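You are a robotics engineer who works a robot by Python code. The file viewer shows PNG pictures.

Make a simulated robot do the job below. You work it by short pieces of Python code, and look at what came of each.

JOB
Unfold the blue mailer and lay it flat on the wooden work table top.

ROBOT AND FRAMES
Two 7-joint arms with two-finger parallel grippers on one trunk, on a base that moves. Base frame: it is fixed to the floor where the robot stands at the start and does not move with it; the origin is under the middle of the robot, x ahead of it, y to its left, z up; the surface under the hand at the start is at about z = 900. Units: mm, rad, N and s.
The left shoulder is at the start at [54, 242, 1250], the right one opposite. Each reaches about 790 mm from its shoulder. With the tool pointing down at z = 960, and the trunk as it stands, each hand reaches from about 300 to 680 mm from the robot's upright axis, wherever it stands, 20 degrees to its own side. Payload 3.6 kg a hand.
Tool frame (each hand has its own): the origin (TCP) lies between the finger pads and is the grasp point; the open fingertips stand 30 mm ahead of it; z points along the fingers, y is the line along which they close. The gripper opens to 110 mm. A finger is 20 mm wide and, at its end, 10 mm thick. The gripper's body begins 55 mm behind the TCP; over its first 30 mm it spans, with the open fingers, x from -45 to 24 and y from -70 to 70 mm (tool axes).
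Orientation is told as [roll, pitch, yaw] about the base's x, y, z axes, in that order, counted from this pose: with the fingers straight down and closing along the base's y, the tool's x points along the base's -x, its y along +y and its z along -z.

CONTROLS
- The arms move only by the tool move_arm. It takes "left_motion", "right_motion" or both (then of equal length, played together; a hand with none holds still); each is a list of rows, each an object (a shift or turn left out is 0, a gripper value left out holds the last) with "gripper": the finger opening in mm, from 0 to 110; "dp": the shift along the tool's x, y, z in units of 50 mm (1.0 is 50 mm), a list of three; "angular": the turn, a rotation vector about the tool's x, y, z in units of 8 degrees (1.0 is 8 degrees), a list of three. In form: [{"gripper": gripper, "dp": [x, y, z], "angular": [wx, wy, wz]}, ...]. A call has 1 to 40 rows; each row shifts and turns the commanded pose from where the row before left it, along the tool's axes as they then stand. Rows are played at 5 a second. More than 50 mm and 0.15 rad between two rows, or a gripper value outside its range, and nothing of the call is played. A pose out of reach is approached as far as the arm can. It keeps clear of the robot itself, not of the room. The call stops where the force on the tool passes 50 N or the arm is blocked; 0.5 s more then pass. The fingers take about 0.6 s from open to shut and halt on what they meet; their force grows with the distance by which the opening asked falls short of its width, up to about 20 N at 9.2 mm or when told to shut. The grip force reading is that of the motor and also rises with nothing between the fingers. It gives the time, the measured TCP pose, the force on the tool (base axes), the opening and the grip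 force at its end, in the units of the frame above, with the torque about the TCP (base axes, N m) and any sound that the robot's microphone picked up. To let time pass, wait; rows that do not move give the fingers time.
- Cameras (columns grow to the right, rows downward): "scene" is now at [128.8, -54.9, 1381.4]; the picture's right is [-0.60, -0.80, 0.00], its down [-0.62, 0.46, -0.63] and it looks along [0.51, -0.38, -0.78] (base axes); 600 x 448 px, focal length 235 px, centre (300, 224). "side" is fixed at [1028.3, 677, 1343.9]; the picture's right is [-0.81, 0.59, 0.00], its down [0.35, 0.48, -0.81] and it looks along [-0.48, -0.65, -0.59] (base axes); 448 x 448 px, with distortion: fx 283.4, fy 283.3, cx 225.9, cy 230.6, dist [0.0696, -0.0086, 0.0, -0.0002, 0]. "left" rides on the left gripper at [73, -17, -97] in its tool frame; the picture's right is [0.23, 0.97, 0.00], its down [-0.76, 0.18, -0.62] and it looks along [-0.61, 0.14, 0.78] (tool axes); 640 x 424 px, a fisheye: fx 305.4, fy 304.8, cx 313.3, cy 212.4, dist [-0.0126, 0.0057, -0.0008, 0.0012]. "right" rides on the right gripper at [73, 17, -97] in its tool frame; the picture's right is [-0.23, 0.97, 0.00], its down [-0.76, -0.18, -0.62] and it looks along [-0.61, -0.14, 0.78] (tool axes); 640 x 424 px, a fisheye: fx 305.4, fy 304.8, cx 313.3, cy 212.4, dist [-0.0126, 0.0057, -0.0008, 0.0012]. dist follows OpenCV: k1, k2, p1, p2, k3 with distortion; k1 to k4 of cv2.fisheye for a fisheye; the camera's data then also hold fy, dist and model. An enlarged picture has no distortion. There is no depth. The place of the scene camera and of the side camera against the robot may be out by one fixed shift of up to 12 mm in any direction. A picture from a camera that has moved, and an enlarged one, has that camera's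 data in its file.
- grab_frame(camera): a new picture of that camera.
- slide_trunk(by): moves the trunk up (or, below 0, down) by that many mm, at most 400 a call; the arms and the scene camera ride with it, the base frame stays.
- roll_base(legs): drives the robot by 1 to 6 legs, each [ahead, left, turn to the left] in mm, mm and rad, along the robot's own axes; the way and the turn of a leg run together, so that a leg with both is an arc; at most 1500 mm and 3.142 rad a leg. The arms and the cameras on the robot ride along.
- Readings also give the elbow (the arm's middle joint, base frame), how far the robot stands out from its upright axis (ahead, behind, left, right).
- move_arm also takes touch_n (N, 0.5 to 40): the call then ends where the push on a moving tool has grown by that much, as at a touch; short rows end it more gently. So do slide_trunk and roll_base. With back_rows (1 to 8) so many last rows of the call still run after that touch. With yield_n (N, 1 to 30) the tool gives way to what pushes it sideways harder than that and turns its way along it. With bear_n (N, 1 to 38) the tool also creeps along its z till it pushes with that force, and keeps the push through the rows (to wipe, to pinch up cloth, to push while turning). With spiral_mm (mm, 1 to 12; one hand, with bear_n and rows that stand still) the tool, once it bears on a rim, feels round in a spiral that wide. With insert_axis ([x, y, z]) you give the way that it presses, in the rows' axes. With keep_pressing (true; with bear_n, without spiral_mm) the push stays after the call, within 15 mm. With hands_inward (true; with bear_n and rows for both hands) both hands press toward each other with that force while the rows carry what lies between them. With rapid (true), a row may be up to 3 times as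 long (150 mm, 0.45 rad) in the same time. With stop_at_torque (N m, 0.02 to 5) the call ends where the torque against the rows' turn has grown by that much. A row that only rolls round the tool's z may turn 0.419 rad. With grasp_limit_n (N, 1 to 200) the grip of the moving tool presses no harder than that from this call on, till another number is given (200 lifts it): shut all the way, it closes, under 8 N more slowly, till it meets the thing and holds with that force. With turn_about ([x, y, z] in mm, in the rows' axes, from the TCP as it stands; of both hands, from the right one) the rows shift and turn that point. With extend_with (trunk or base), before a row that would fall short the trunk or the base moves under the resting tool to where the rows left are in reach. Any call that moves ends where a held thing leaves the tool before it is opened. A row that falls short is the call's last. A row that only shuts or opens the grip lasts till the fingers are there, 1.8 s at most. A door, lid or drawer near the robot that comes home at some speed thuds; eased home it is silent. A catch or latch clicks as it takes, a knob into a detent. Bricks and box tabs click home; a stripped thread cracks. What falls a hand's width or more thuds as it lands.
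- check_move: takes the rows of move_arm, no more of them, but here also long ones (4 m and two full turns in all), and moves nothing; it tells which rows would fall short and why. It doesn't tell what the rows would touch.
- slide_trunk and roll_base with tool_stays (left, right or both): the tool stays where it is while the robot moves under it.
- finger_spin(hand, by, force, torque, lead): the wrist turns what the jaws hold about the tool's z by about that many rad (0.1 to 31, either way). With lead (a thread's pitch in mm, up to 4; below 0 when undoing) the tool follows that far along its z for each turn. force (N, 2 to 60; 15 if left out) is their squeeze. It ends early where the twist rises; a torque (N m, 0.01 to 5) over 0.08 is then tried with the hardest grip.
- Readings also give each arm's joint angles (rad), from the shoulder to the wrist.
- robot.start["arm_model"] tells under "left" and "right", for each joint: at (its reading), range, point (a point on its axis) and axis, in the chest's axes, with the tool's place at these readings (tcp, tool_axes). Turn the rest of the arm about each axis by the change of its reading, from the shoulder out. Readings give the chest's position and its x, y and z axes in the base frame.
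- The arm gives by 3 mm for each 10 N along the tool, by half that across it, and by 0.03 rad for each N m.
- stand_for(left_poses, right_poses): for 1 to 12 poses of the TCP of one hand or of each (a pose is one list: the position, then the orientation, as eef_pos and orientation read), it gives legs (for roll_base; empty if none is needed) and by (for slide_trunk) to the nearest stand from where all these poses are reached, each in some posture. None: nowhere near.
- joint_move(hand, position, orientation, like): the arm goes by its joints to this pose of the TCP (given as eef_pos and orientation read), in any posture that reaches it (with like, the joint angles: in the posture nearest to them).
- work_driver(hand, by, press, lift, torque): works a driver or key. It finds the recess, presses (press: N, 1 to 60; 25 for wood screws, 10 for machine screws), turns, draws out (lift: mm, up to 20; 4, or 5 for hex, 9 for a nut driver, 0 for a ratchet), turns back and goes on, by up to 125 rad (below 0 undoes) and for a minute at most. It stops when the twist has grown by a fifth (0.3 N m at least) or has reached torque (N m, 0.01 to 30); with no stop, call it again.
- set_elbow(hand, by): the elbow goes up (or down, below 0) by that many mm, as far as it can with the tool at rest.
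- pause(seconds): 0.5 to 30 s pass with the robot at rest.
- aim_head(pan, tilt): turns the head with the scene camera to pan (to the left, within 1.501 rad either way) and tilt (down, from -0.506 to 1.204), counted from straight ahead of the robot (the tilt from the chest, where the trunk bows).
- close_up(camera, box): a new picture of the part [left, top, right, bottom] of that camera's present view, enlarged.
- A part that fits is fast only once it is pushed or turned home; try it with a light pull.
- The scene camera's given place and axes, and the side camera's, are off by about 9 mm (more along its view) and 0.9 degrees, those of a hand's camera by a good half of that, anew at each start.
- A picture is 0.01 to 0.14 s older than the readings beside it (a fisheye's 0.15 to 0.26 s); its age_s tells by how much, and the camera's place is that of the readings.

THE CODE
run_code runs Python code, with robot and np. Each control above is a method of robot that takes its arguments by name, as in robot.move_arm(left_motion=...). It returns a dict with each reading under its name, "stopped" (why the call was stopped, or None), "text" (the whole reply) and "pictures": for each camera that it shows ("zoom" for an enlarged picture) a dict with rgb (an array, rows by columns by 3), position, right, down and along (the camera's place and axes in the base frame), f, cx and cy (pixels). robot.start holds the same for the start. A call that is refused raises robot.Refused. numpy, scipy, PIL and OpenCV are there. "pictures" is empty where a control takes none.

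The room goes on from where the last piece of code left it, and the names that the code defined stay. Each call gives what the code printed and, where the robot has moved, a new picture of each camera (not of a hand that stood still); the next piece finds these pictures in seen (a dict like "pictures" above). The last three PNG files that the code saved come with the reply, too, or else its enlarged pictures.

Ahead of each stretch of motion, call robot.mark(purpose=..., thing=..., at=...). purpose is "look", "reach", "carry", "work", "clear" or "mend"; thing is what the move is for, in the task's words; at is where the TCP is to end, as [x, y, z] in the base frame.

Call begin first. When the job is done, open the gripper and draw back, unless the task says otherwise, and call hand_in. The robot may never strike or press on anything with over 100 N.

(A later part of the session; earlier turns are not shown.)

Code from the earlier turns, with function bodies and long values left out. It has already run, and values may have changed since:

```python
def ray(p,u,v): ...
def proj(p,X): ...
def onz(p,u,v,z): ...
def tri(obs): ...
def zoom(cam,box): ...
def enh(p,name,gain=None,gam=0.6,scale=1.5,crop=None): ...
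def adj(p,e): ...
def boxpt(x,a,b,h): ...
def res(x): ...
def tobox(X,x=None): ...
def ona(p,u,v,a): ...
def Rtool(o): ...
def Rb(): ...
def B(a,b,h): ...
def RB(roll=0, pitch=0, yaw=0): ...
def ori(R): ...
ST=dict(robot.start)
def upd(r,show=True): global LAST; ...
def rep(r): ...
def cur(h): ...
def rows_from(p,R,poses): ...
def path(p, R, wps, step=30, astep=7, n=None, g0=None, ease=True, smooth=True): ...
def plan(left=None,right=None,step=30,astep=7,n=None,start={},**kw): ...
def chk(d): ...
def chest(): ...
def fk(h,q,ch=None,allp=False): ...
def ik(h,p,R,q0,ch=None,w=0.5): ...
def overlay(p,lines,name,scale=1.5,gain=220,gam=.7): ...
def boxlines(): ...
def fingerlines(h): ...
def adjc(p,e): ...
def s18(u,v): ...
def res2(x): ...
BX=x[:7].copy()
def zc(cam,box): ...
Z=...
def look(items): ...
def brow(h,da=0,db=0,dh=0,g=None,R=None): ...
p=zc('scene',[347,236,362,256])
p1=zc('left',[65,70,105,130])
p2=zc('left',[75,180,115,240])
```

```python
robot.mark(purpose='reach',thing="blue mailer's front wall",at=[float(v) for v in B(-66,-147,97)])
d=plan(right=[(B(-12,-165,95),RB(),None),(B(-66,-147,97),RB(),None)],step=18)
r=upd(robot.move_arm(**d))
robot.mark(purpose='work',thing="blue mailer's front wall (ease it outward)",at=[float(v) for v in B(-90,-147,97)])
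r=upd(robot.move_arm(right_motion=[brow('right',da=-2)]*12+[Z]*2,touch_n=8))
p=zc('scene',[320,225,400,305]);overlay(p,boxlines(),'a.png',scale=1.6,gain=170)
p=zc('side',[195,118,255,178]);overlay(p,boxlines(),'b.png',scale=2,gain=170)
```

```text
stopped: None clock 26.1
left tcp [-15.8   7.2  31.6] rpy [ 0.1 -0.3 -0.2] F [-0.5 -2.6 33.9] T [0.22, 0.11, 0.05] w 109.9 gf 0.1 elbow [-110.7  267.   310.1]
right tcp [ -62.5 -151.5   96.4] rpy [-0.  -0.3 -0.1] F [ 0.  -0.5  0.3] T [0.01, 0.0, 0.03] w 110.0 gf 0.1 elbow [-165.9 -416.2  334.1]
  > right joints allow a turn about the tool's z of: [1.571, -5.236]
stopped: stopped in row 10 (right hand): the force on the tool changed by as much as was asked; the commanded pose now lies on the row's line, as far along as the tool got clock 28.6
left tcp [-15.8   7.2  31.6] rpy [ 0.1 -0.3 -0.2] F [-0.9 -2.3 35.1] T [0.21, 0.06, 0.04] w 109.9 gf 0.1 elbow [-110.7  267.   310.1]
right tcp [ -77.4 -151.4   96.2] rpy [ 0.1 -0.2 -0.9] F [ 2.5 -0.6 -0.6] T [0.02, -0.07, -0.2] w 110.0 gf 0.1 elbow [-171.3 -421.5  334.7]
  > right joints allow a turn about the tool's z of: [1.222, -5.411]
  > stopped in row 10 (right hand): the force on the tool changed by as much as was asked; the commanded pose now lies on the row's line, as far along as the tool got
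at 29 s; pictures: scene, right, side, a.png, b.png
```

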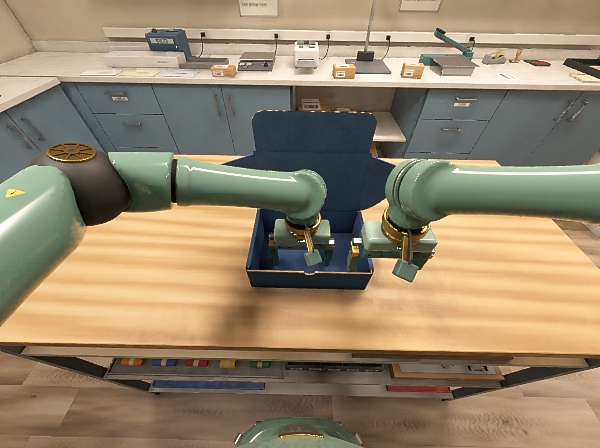

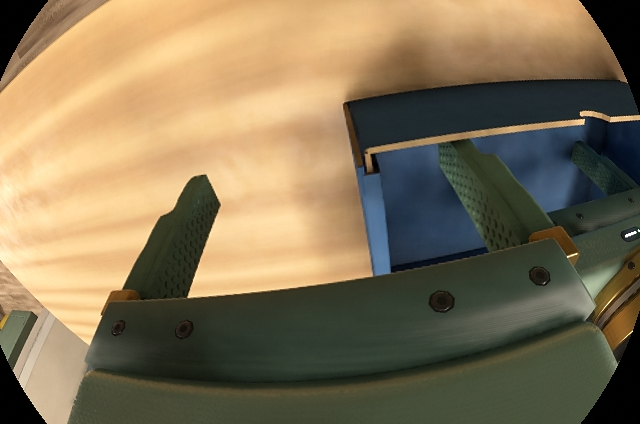

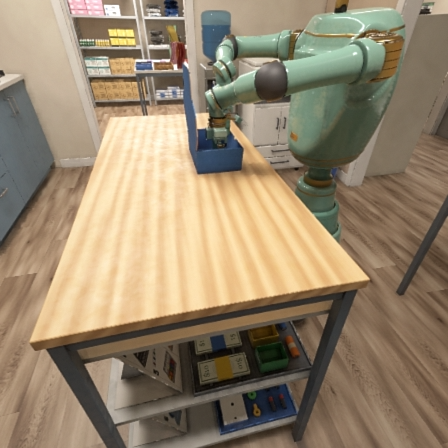

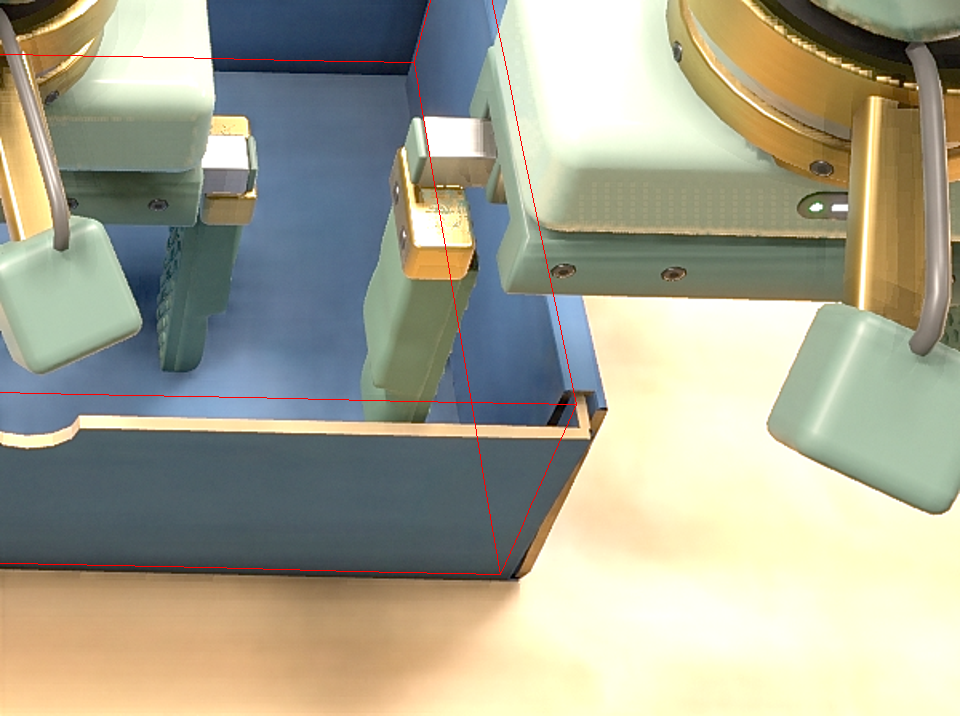

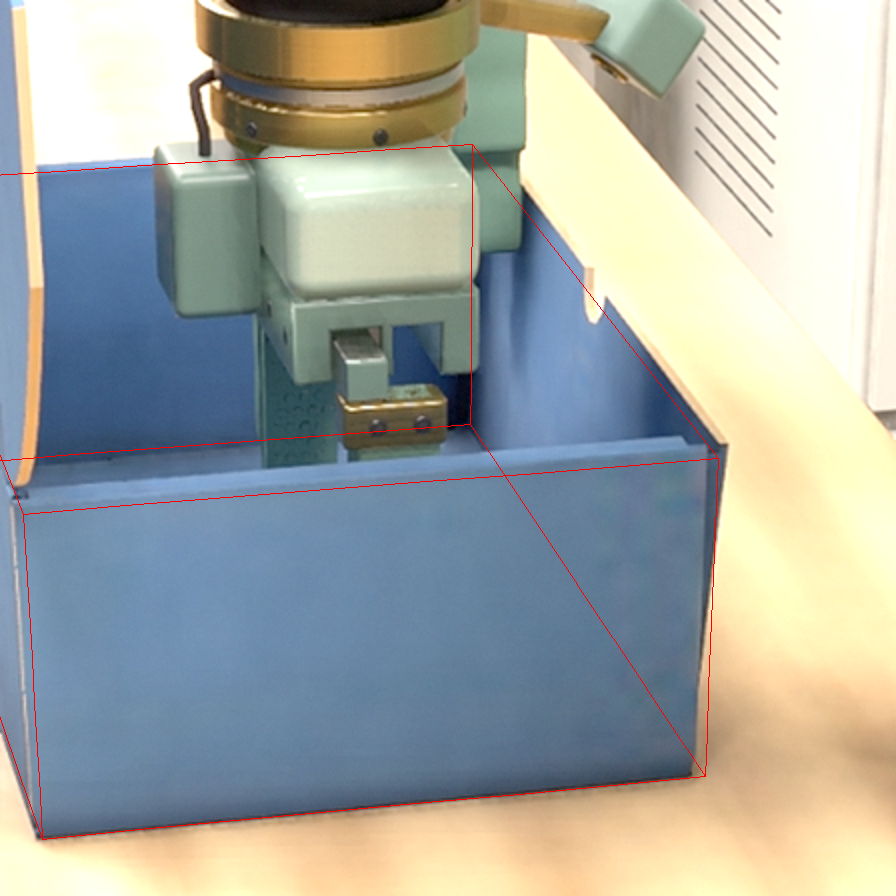

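```python
p0=zc('right',[335,95,425,205]);enh(p0,'a.png',gain=190,gam=.7,scale=1.5)
p1=zc('scene',[355,255,385,292]);enh(p1,'b.png',gain=170,gam=.7,scale=1.5)
p2=zc('scene',[235,250,270,292]);enh(p2,'c.png',gain=150,gam=.7,scale=1.5)
r=ST
print(p0['f'],tobox(p0['position']))
```

```text
1586.4 [-145.  -139.2  187.1]
at 29 s; pictures: a.png, b.png, c.png
```

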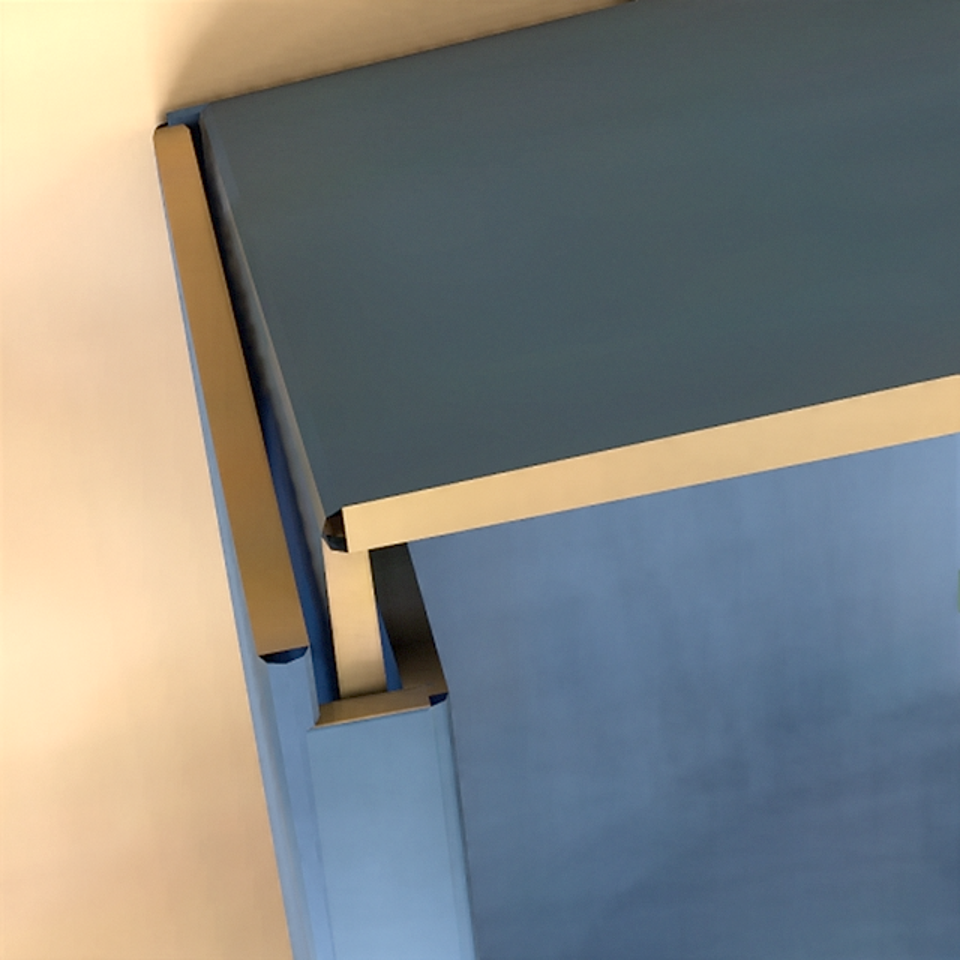

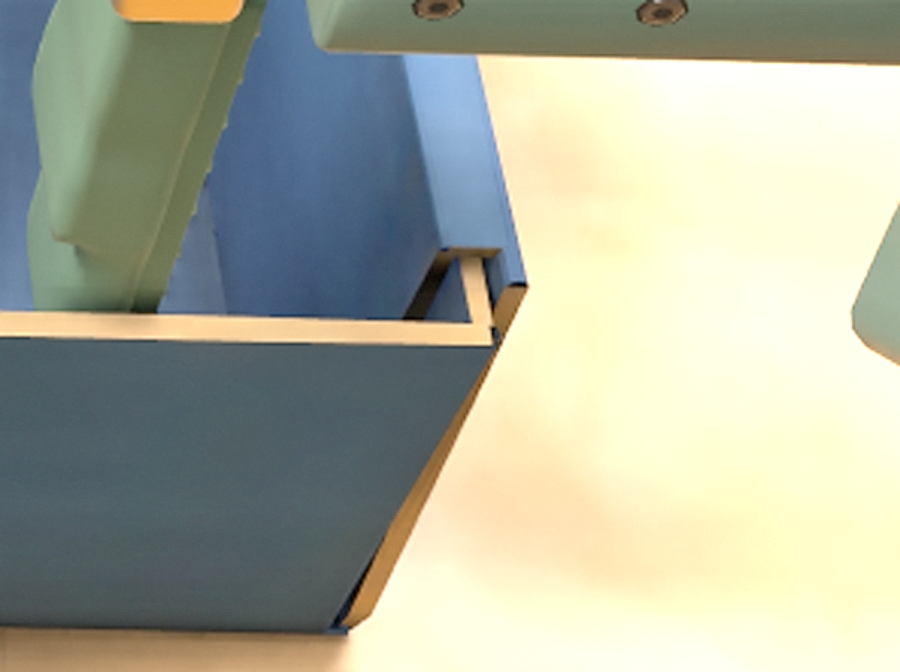

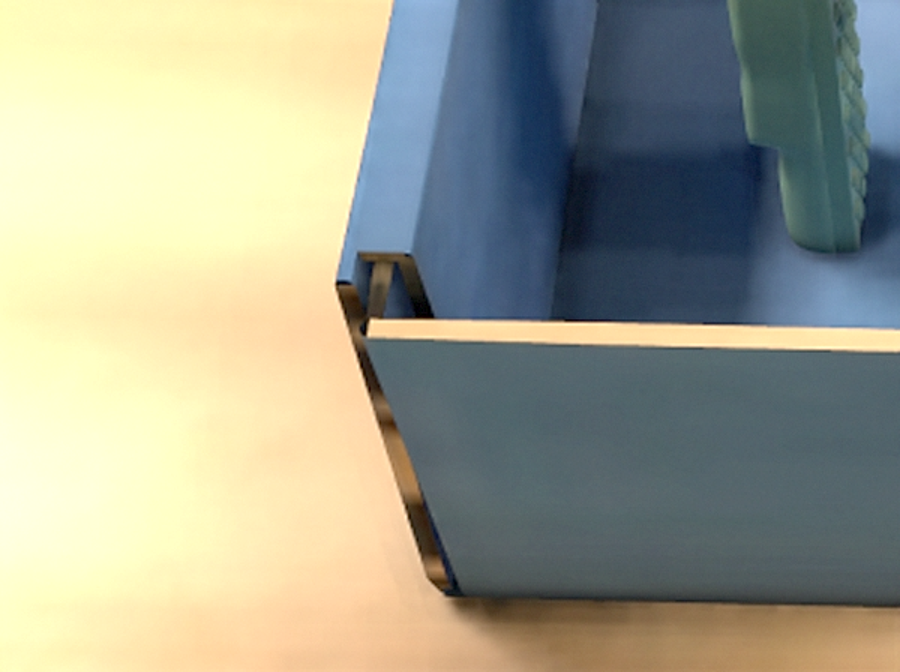

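```python
r=upd(robot.move_arm(right_motion=[brow('right',da=-1.5)]*4+[Z]*3,touch_n=16))
p0=zc('right',[335,95,425,205]);enh(p0,'a.png',gain=190,gam=.7,scale=1.5)
p1=zc('scene',[355,255,385,292]);enh(p1,'b.png',gain=170,gam=.7,scale=1.5)
p2=zc('scene',[235,250,270,292]);enh(p2,'c.png',gain=150,gam=.7,scale=1.5)
```

```text
stopped: None clock 30.2
left tcp [-16.2   7.1  31.5] rpy [-0.  -0.2 -0.3] F [-4.1 -1.8 35.6] T [0.22, 0.16, -0.06] w 109.9 gf 0.1 elbow [-110.7  267.   310.1]
right tcp [ -80.1 -152.2   98.1] rpy [ 0.1 -0.7 -1.4] F [11.8  0.1  0.3] T [0.05, -0.35, -0.66] w 110.1 gf 0.3 elbow [-168.  -423.1  336.9]
  > right joints allow a turn about the tool's z of: [1.222, -5.411]
at 30 s; pictures: scene, side, a.png, b.png, c.png
```

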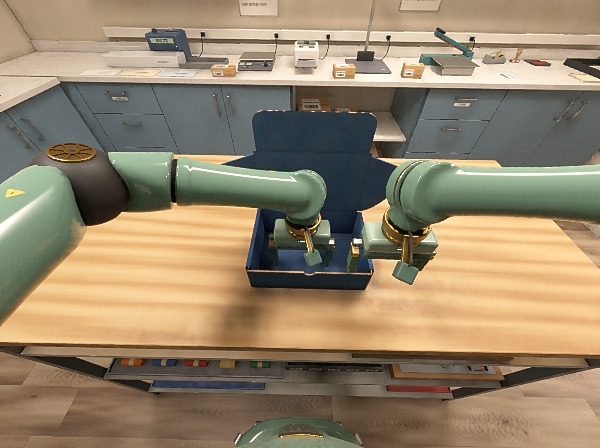

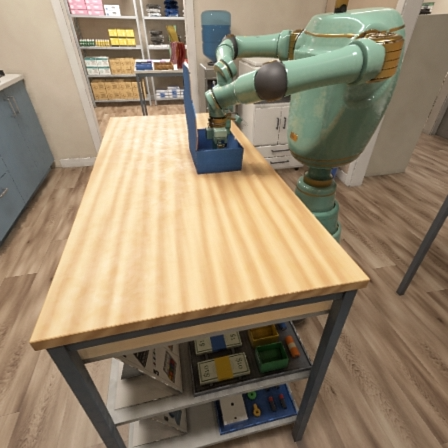

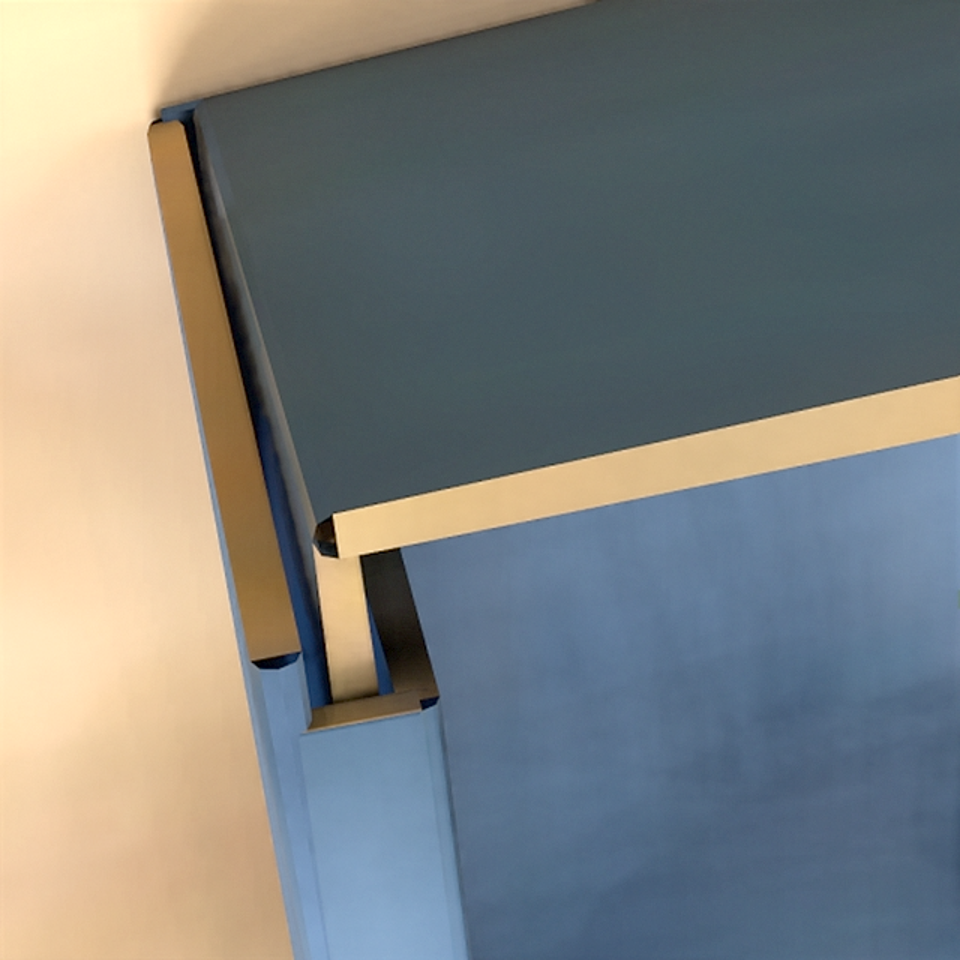

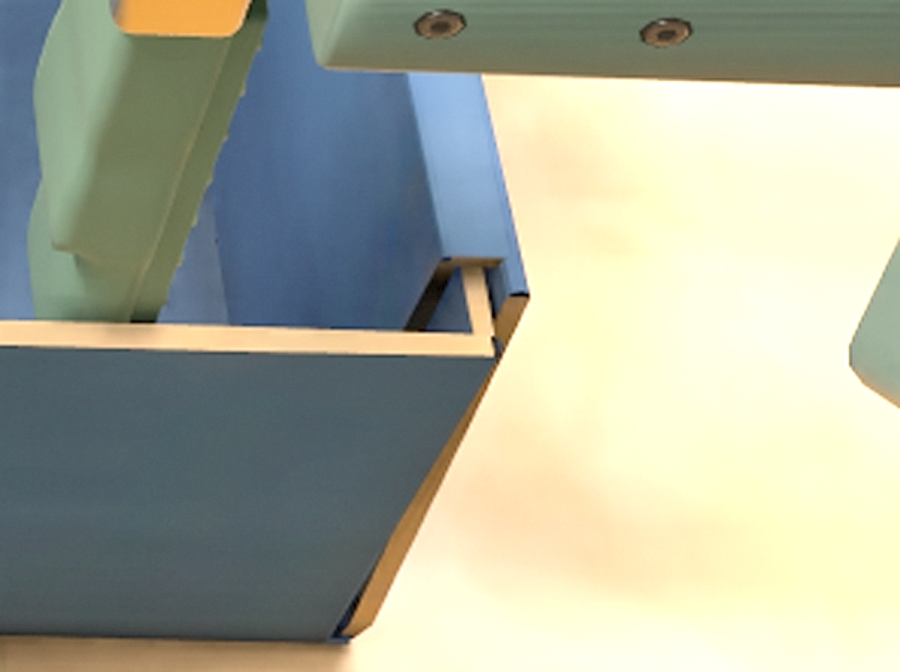

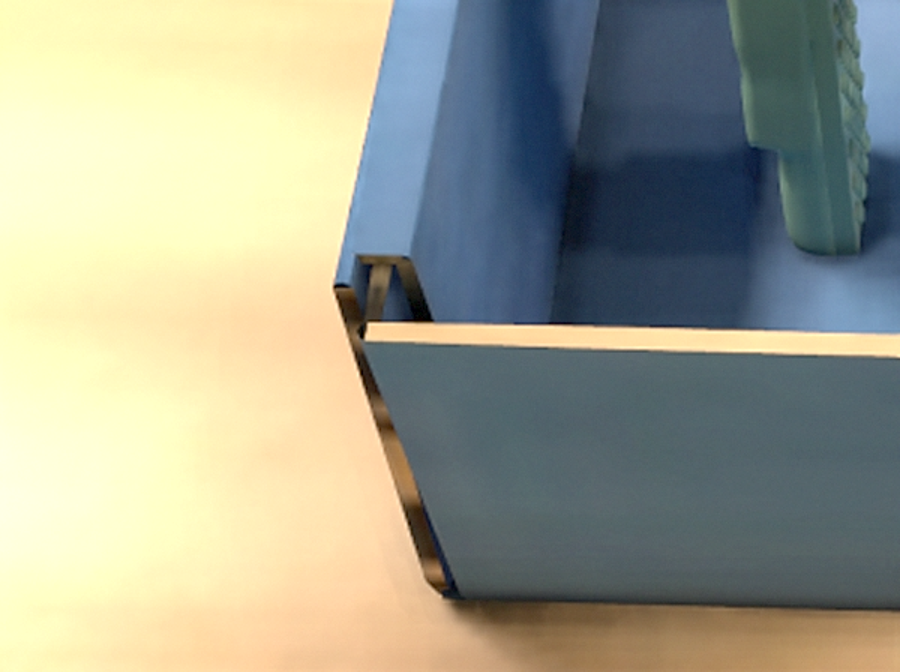

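```python
p1=zc('left',[45,60,135,240]);enh(p1,'a.png',gain=170,gam=.7,scale=1.5)
p1=zc('left',[480,130,640,380]);enh(p1,'b.png',gain=110,gam=.7,scale=1.5)
p1=zc('scene',[250,205,380,290]);enh(p1,'c.png',gain=150,gam=.7,scale=1.7)
```

```text
at 30 s; pictures: a.png, b.png, c.png
```

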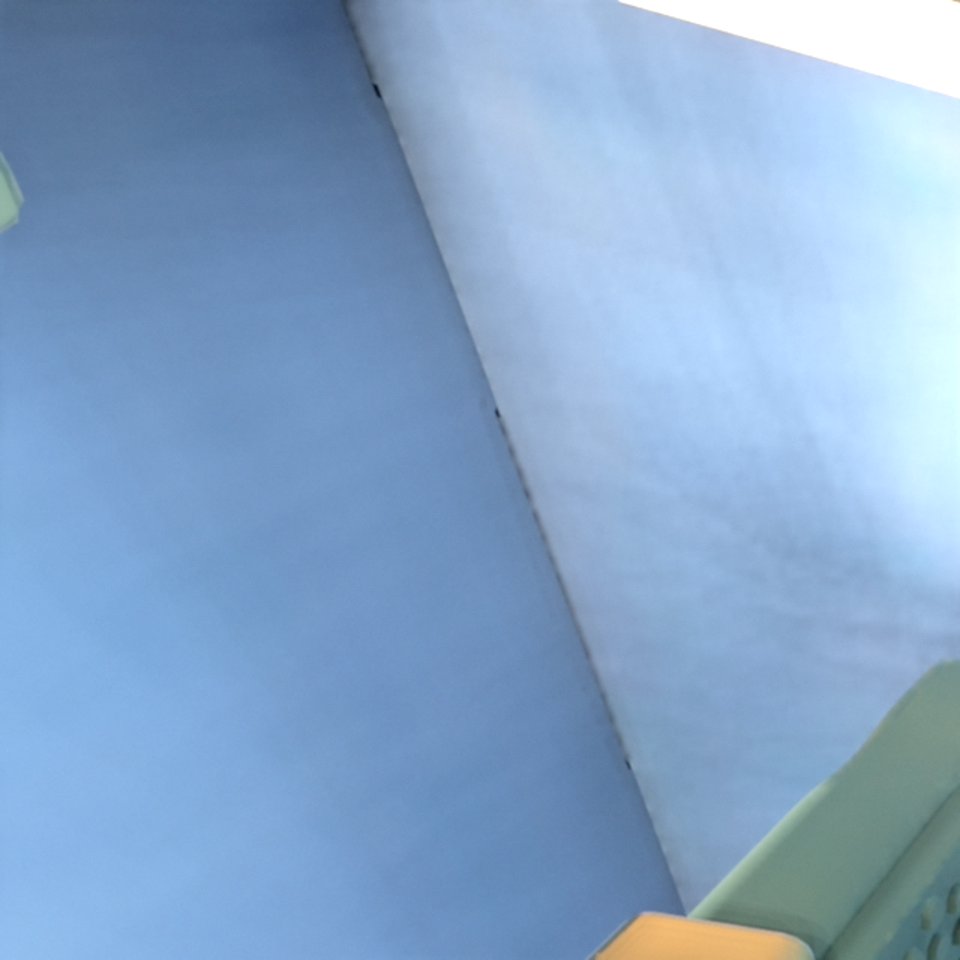

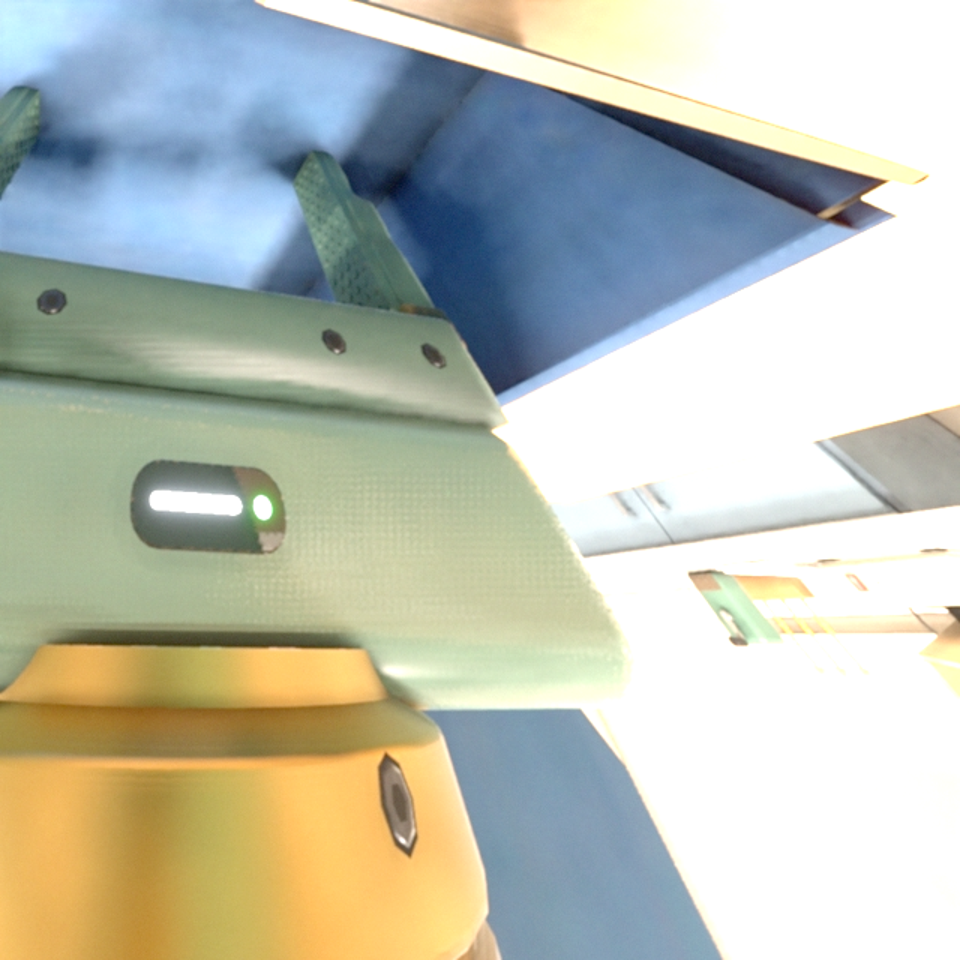

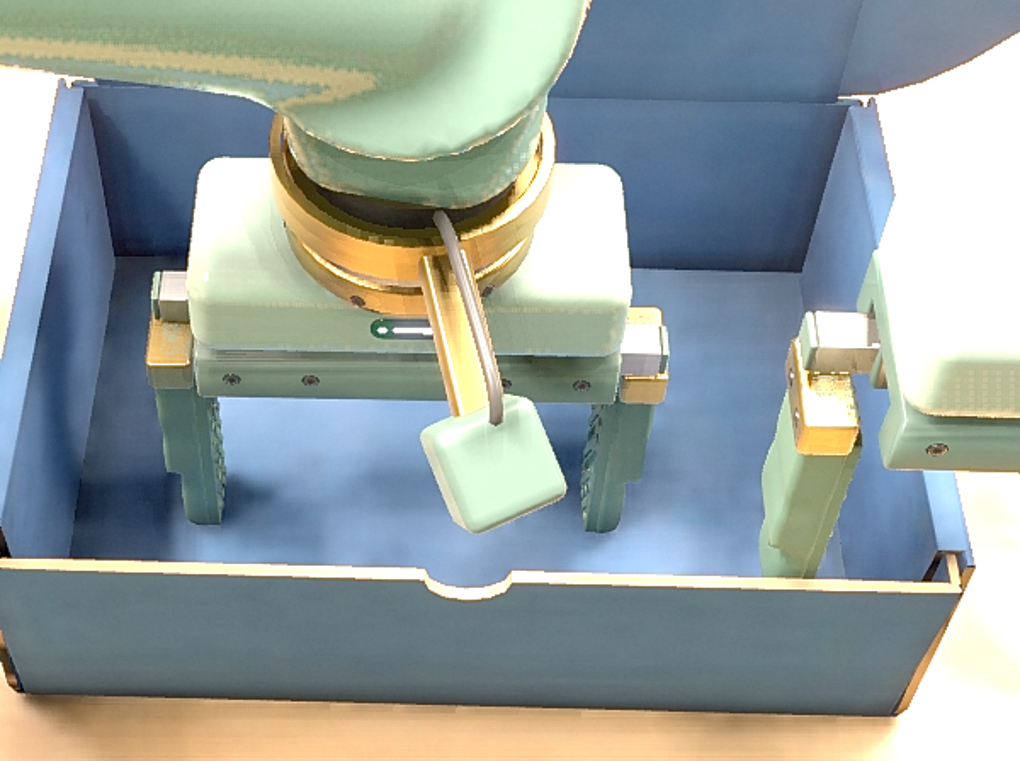

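```python
robot.mark(purpose='clear',thing="blue mailer's front wall",at=[float(v) for v in B(-66,-151,97)])
np.set_printoptions(precision=2)
r=upd(robot.move_arm(right_motion=[brow('right',da=4),brow('right',da=4)]+[Z]*5))
p0=zc('right',[335,95,425,205]);enh(p0,'a.png',gain=190,gam=.7,scale=1.2)
r=upd(robot.move_arm(right_motion=[brow('right',da=4.5),brow('right',da=4.5)]+[Z]*5))
p1=zc('right',[335,75,425,185]);enh(p1,'b.png',gain=190,gam=.7,scale=1.2)
np.set_printoptions(precision=1)
```

```text
stopped: None clock 31.7
left tcp [-16.26   7.09  31.6 ] rpy [-0.06 -0.29 -0.47] F [-1.33 -3.05 33.1 ] T [0.25, 0.09, -0.06] w 109.9 gf 0.1 elbow [-111.62  266.91  310.5 ]
right tcp [ -75.38 -149.41   97.8 ] rpy [ 0.17  0.06 -0.07] F [ 0.55 -0.53 -0.2 ] T [-0.03, -0.04, -0.01] w 109.7 gf 0.1 elbow [-168.44 -420.78  335.2 ]
  > right joints allow a turn about the tool's z of: [1.222, -5.411]
stopped: None clock 33.2
left tcp [-16.26   7.09  31.6 ] rpy [-0.06 -0.29 -0.47] F [-1.01 -2.26 33.6 ] T [0.22, 0.06, -0.07] w 109.9 gf 0.2 elbow [-111.62  266.91  310.5 ]
right tcp [ -66.35 -151.05   98.5 ] rpy [ 0.17  0.06 -0.07] F [ 0.15 -0.37  0.2 ] T [-0.03, -0.01, -0.01] w 109.7 gf 0.1 elbow [-167.87 -416.42  340.  ]
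  > right joints allow a turn about the tool's z of: [1.222, -5.411]
at 33 s; pictures: scene, right, side, a.png, b.png
```

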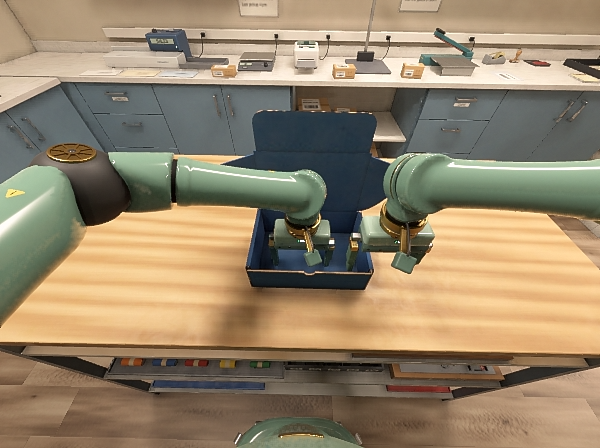

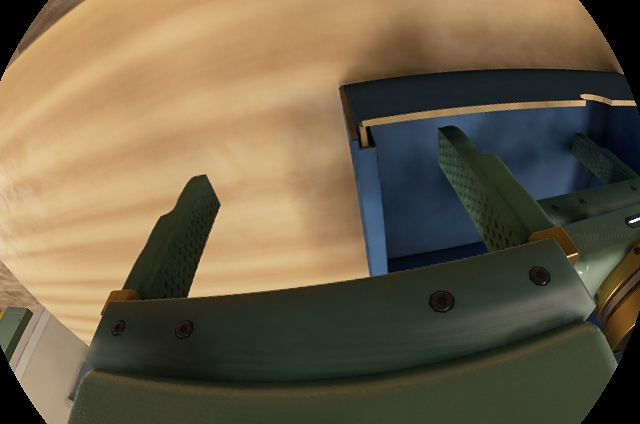

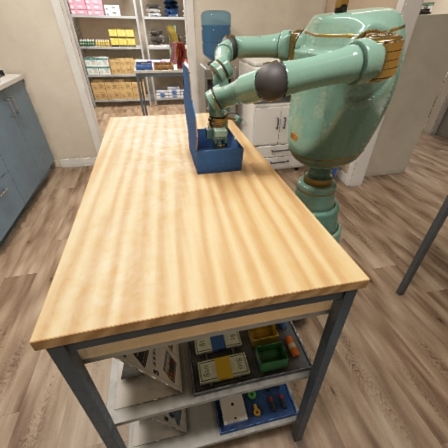

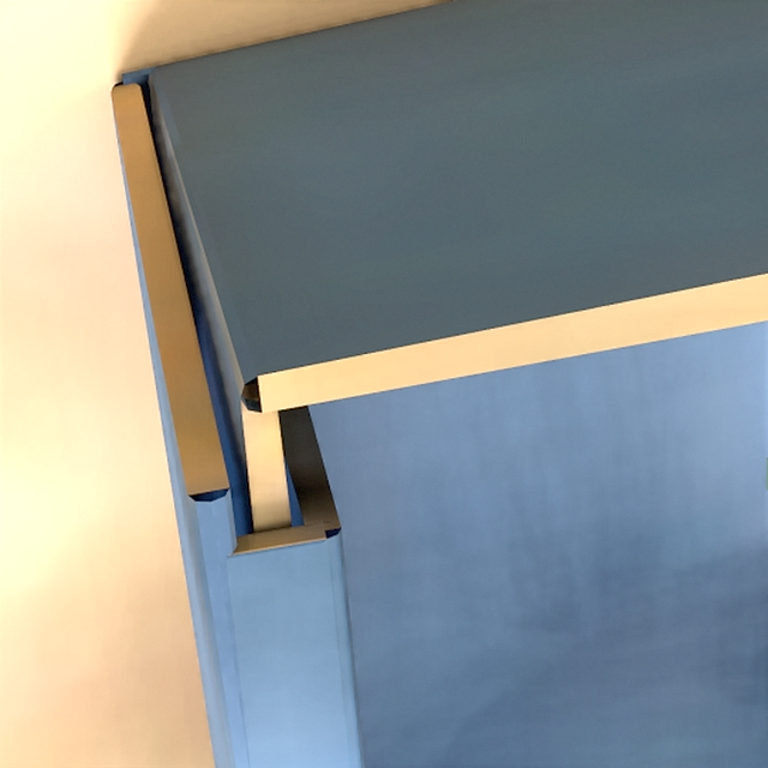

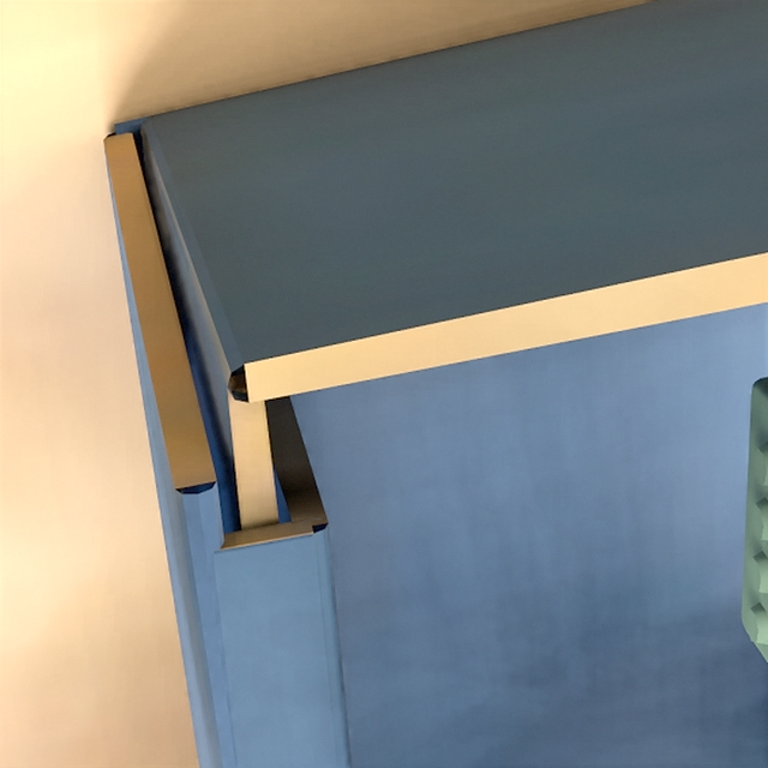

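```python
S=zc('scene',[225,190,390,305]);overlay(S,boxlines(),'a.png',scale=1.7,gain=170)
def tip(a,b,h,R,off=(0,0,30)): return B(a,b,h)-R@np.array(off,float)
def handpts(h,p,R,w):
    pts=[]
    for s in(-1,1):
        for z,th in[(30,10),(15,10),(2,10),(0,15),(-20,15),(-40,15),(-55,18)]:
            for x in(-10,10):
                for y in(w/2,w/2+th): pts.append((x,s*y,z))
    for z in(-55,-75,-100):
        for x in(-24,0,24):
            for y in np.linspace(-62,62,7): pts.append((x,y,z))
        for y in(-20,0,20): pts.append((-45,y,z))
    for z in(-105,-125,-145):
        for t in np.linspace(0,6.28,12,endpoint=False): pts.append((40*np.cos(t),40*np.sin(t),z))
    cy=-17 if h=='left' else 17
    for d in np.array(np.meshgrid([-16,16],[-16,16],[-16,16])).reshape(3,-1).T: pts.append(np.array((84,cy*1.15,-110))+d)
    for z in(-165,-190,-220):
        for t in np.linspace(0,6.28,12,endpoint=False): pts.append((48*np.cos(t),48*np.sin(t),z))
    return p+np.array(pts,float)@R.T
from scipy.spatial.distance import cdist
def clear(PL,PR):
    out=[]
    for a,b in zip(PL,PR):
        A=handpts('left',a[0],a[1],ST['left_width'] if a[2] is None else a[2]);Bq=handpts('right',b[0],b[1],ST['right_width'] if b[2] is None else b[2])
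        ab=np.array([tobox(x) for x in A]);bb=np.array([tobox(x) for x in Bq])
        out.append((cdist(A,Bq).min(),ab[:,0].max(),bb[:,0].max(),ab[:,2].min(),bb[:,2].min()))
    return np.array(out)
RLs=RB(roll=-20,pitch=-30);RRs=RB(roll=20,pitch=-12)
pl,Rl=cur('left');pr,Rr=cur('right');n=12
PL=path(pl,Rl,[(B(-8,8,62),RB(roll=-2,pitch=-3),90),(tip(63,-28,66,RLs),RLs,0)],n=n,g0=110)
PR=[(pr,Rr,110)]*2+path(pr,Rr,[(B(-66,-112,97),RB(roll=3,pitch=-2),50),(tip(-70,-42,62,RRs),RRs,0)],n=n-2,g0=110)
print(clear(PL,PR))
d=dict(left_motion=rows_from(pl,Rl,PL),right_motion=rows_from(pr,Rr,PR));print(robot.check_move(**d)['text'])
```

```text
[[ 31.7  30.9 -18.1   7.8  68.3]
 [ 31.5  31.8 -18.1  21.8  68.3]
 [ 34.8  34.5 -18.7  30.7  67.7]
 [ 26.   36.5 -20.   34.8  66.5]
 [ 16.   38.7 -22.1  38.7  65.3]
 [ 12.5  41.2 -24.5  42.4  63.6]
 [ 16.   44.  -27.5  45.9  61.4]
 [  7.8  47.2 -30.7  49.2  59.7]
 [  8.1  51.7 -34.2  52.3  58.3]
 [  7.7  60.6 -38.1  55.   57.3]
 [ 10.5  68.2 -41.8  57.1  56.8]
 [ 12.7  71.7 -43.7  57.9  56.6]]
every row is in reach
at 33 s; pictures: scene, side, a.png
```

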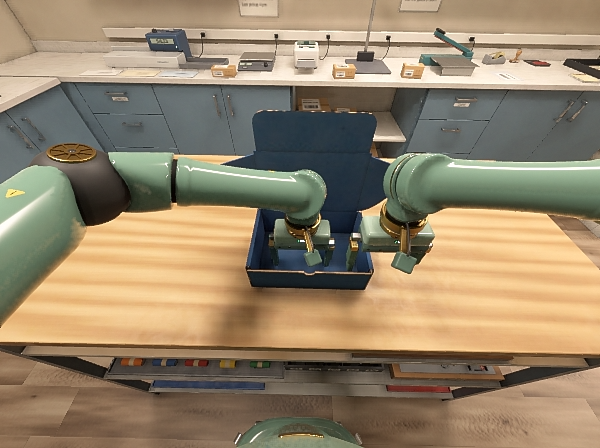

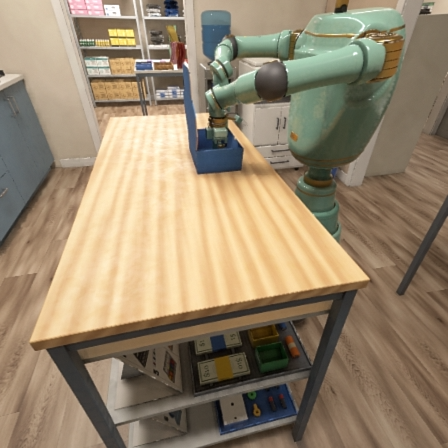

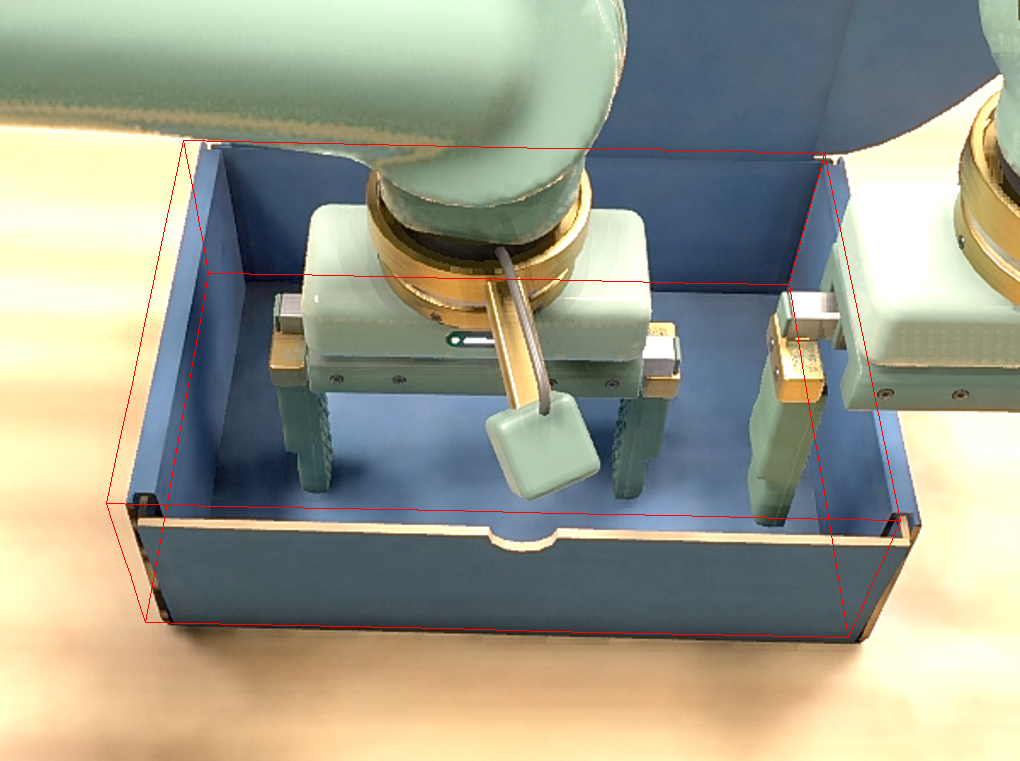

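```python
BX0=BX.copy()
BX[:2]=B(-1.5,-6.3,0)[:2]
RLs=RB(roll=-26,pitch=-30);RRs=RB(roll=27,pitch=-12)
pl,Rl=cur('left');pr,Rr=cur('right');n=13
PL=path(pl,Rl,[(B(-6,16,62),RB(roll=-2,pitch=-3),90),(tip(64,-8,66,RLs),RLs,0)],n=n,g0=110)
PR=[(pr,Rr,110)]*3+path(pr,Rr,[(B(-66,-112,99),RB(roll=6,pitch=-3),50),(tip(-70,-30,62,RRs),RRs,0)],n=n-3,g0=110)
c=clear(PL,PR);print(c)
d=dict(left_motion=rows_from(pl,Rl,PL),right_motion=rows_from(pr,Rr,PR));t=robot.check_move(**d)['text'];print(t)
if 'every row' in t and c[:,0].min()>18:
    robot.mark(purpose='reach',thing="blue mailer's front and back walls",at=[float(v) for v in PR[-1][0]])
    r=upd(robot.move_arm(**d))
    S=zc('scene',[225,170,400,305]);overlay(S,boxlines(),'a.png',scale=1.7,gain=170)
```

```text
[[ 31.9  32.5 -16.6   7.8  68.3]
 [ 32.5  33.7 -16.6  21.7  68.3]
 [ 37.9  36.6 -16.6  30.4  68.3]
 [ 41.4  38.7 -18.3  33.5  67.4]
 [ 34.6  40.9 -21.8  36.6  65.8]
 [ 29.1  43.2 -24.2  39.6  64.9]
 [ 27.8  45.7 -26.8  42.6  63.2]
 [ 29.2  48.2 -29.6  45.5  61.6]
 [ 25.8  50.9 -32.5  48.4  60. ]
 [ 24.   56.  -35.7  51.2  58.5]
 [ 15.8  63.5 -39.1  54.   57.1]
 [ 12.6  69.8 -42.2  56.2  56. ]
 [ 13.1  72.7 -43.7  57.1  55.6]]
every row is in reach
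at 33 s; pictures: scene, side
```

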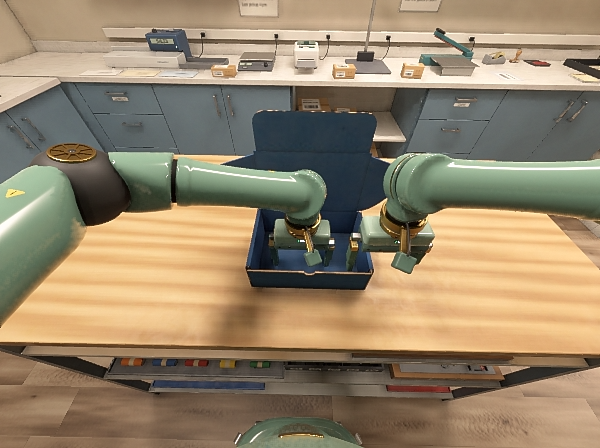

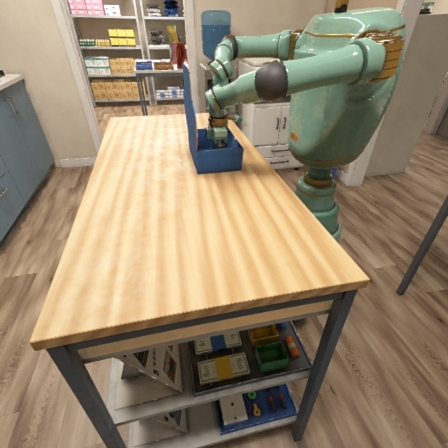

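```python
best=[]
for ly in(0,-10,-20):
  for lr in(-20,-28):
    for rr in(27,35):
      for rp in(-12,-20):
        RLs=RB(roll=lr,pitch=-30,yaw=ly);RRs=RB(roll=rr,pitch=rp)
        c=clear([(tip(64,-4,66,RLs),RLs,0)],[(tip(-68,-30,62,RRs),RRs,0)])[0]
        A=np.array([tobox(x) for x in handpts('left',tip(64,-4,66,RLs),RLs,0)])
        Bq=np.array([tobox(x) for x in handpts('right',tip(-68,-30,62,RRs),RRs,0)])
        print(ly,lr,rr,rp,c,'lid',A[A[:,2]>85][:,0].max().round(),'body low',Bq[56:,2].min().round())
```

```text
0 -20 27 -12 [  8.9  72.7 -41.7  57.9  55.6] lid 65.0 body low 103.0
0 -20 27 -20 [  5.5  72.7 -54.8  57.9  54.4] lid 65.0 body low 98.0
0 -20 35 -12 [ 18.2  72.7 -41.7  57.9  54.6] lid 65.0 body low 90.0
0 -20 35 -20 [ 17.8  72.7 -54.8  57.9  53.5] lid 65.0 body low 85.0
0 -28 27 -12 [ 17.2  72.7 -41.7  56.9  55.6] lid 65.0 body low 103.0
0 -28 27 -20 [ 16.4  72.7 -54.8  56.9  54.4] lid 65.0 body low 98.0
0 -28 35 -12 [ 30.1  72.7 -41.7  56.9  54.6] lid 65.0 body low 90.0
0 -28 35 -20 [ 30.2  72.7 -54.8  56.9  53.5] lid 65.0 body low 85.0
-10 -20 27 -12 [ 21.   74.  -41.7  58.2  55.6] lid 64.0 body low 103.0
-10 -20 27 -20 [ 21.6  74.  -54.8  58.2  54.4] lid 64.0 body low 98.0
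-10 -20 35 -12 [ 32.2  74.  -41.7  58.2  54.6] lid 64.0 body low 90.0
-10 -20 35 -20 [ 32.4  74.  -54.8  58.2  53.5] lid 64.0 body low 85.0
-10 -28 27 -12 [ 32.3  74.  -41.7  57.   55.6] lid 64.0 body low 103.0
-10 -28 27 -20 [ 31.2  74.  -54.8  57.   54.4] lid 64.0 body low 98.0
-10 -28 35 -12 [ 38.1  74.  -41.7  57.   54.6] lid 64.0 body low 90.0
-10 -28 35 -20 [ 43.3  74.  -54.8  57.   53.5] lid 64.0 body low 85.0
-20 -20 27 -12 [ 23.9  75.1 -41.7  58.8  55.6] lid 64.0 body low 103.0
-20 -20 27 -20 [ 35.2  75.1 -54.8  58.8  54.4] lid 64.0 body low 98.0
-20 -20 35 -12 [ 25.3  75.1 -41.7  58.8  54.6] lid 64.0 body low 90.0
-20 -20 35 -20 [ 37.   75.1 -54.8  58.8  53.5] lid 64.0 body low 85.0
-20 -28 27 -12 [ 25.1  75.1 -41.7  57.3  55.6] lid 64.0 body low 103.0
-20 -28 27 -20 [ 36.8  75.1 -54.8  57.3  54.4] lid 64.0 body low 98.0
-20 -28 35 -12 [ 33.6  75.1 -41.7  57.3  54.6] lid 64.0 body low 90.0
-20 -28 35 -20 [ 43.   75.1 -54.8  57.3  53.5] lid 64.0 body low 85.0
at 33 s; pictures: none, as the robot has not moved
```

```python
RLs=RB(roll=-27,pitch=-30,yaw=-12);RRs=RB(roll=27,pitch=-14)
pl,Rl=cur('left');pr,Rr=cur('right');n=13
PL=path(pl,Rl,[(B(-6,16,62),RB(roll=-2,pitch=-3),90),(tip(63,-6,66,RLs),RLs,0)],n=n,g0=110)
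PR=[(pr,Rr,110)]*3+path(pr,Rr,[(B(-66,-112,99),RB(roll=6,pitch=-3),50),(tip(-69,-30,62,RRs),RRs,0)],n=n-3,g0=110)
c=clear(PL,PR);print(c[:,0])
d=dict(left_motion=rows_from(pl,Rl,PL),right_motion=rows_from(pr,Rr,PR));t=robot.check_move(**d)['text'];print(t)
if 'every row' in t and c[:,0].min()>18:
    robot.mark(purpose='reach',thing="blue mailer's front and back walls",at=[float(v) for v in PR[-1][0]])
    r=upd(robot.move_arm(**d))
    S=zc('scene',[225,170,400,305]);overlay(S,boxlines(),'a.png',scale=1.7,gain=170)
```

```text
[31.9 32.5 37.8 41.3 34.1 27.8 25.1 25.1 23.9 24.8 27.7 31.5 31.9]
every row is in reach
stopped: stopped in row 2 (left hand): the force on the tool passed its limit at 64 N (the readings are from after the stop); the commanded pose is now the measured one clock 34.1
left tcp [-11.4  15.   33.8] rpy [-0.1 -0.2 -0.3] F [-0.1  0.3  0.7] T [0.05, 0.02, -0.04] w 97.8 gf 0.1 elbow [-109.   273.1  313.6]
right tcp [ -62.5 -143.9   98. ] rpy [ 0.1  0.2 -0. ] F [-0.1  0.6  0.2] T [-0.04, 0.04, 0.01] w 109.7 gf 0.0 elbow [-166.4 -410.1  340. ]
  > left joints allow a turn about the tool's z of: [4.887, -1.745]
  > right joints allow a turn about the tool's z of: [1.222, -5.411]
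  > stops so far: 1, the hardest at 64 N
  > stopped in row 2 (left hand): the force on the tool passed its limit at 64 N (the readings are from after the stop); the commanded pose is now the measured one
at 34 s; hardest force stop 64 N; pictures: scene, left, side, a.png
```

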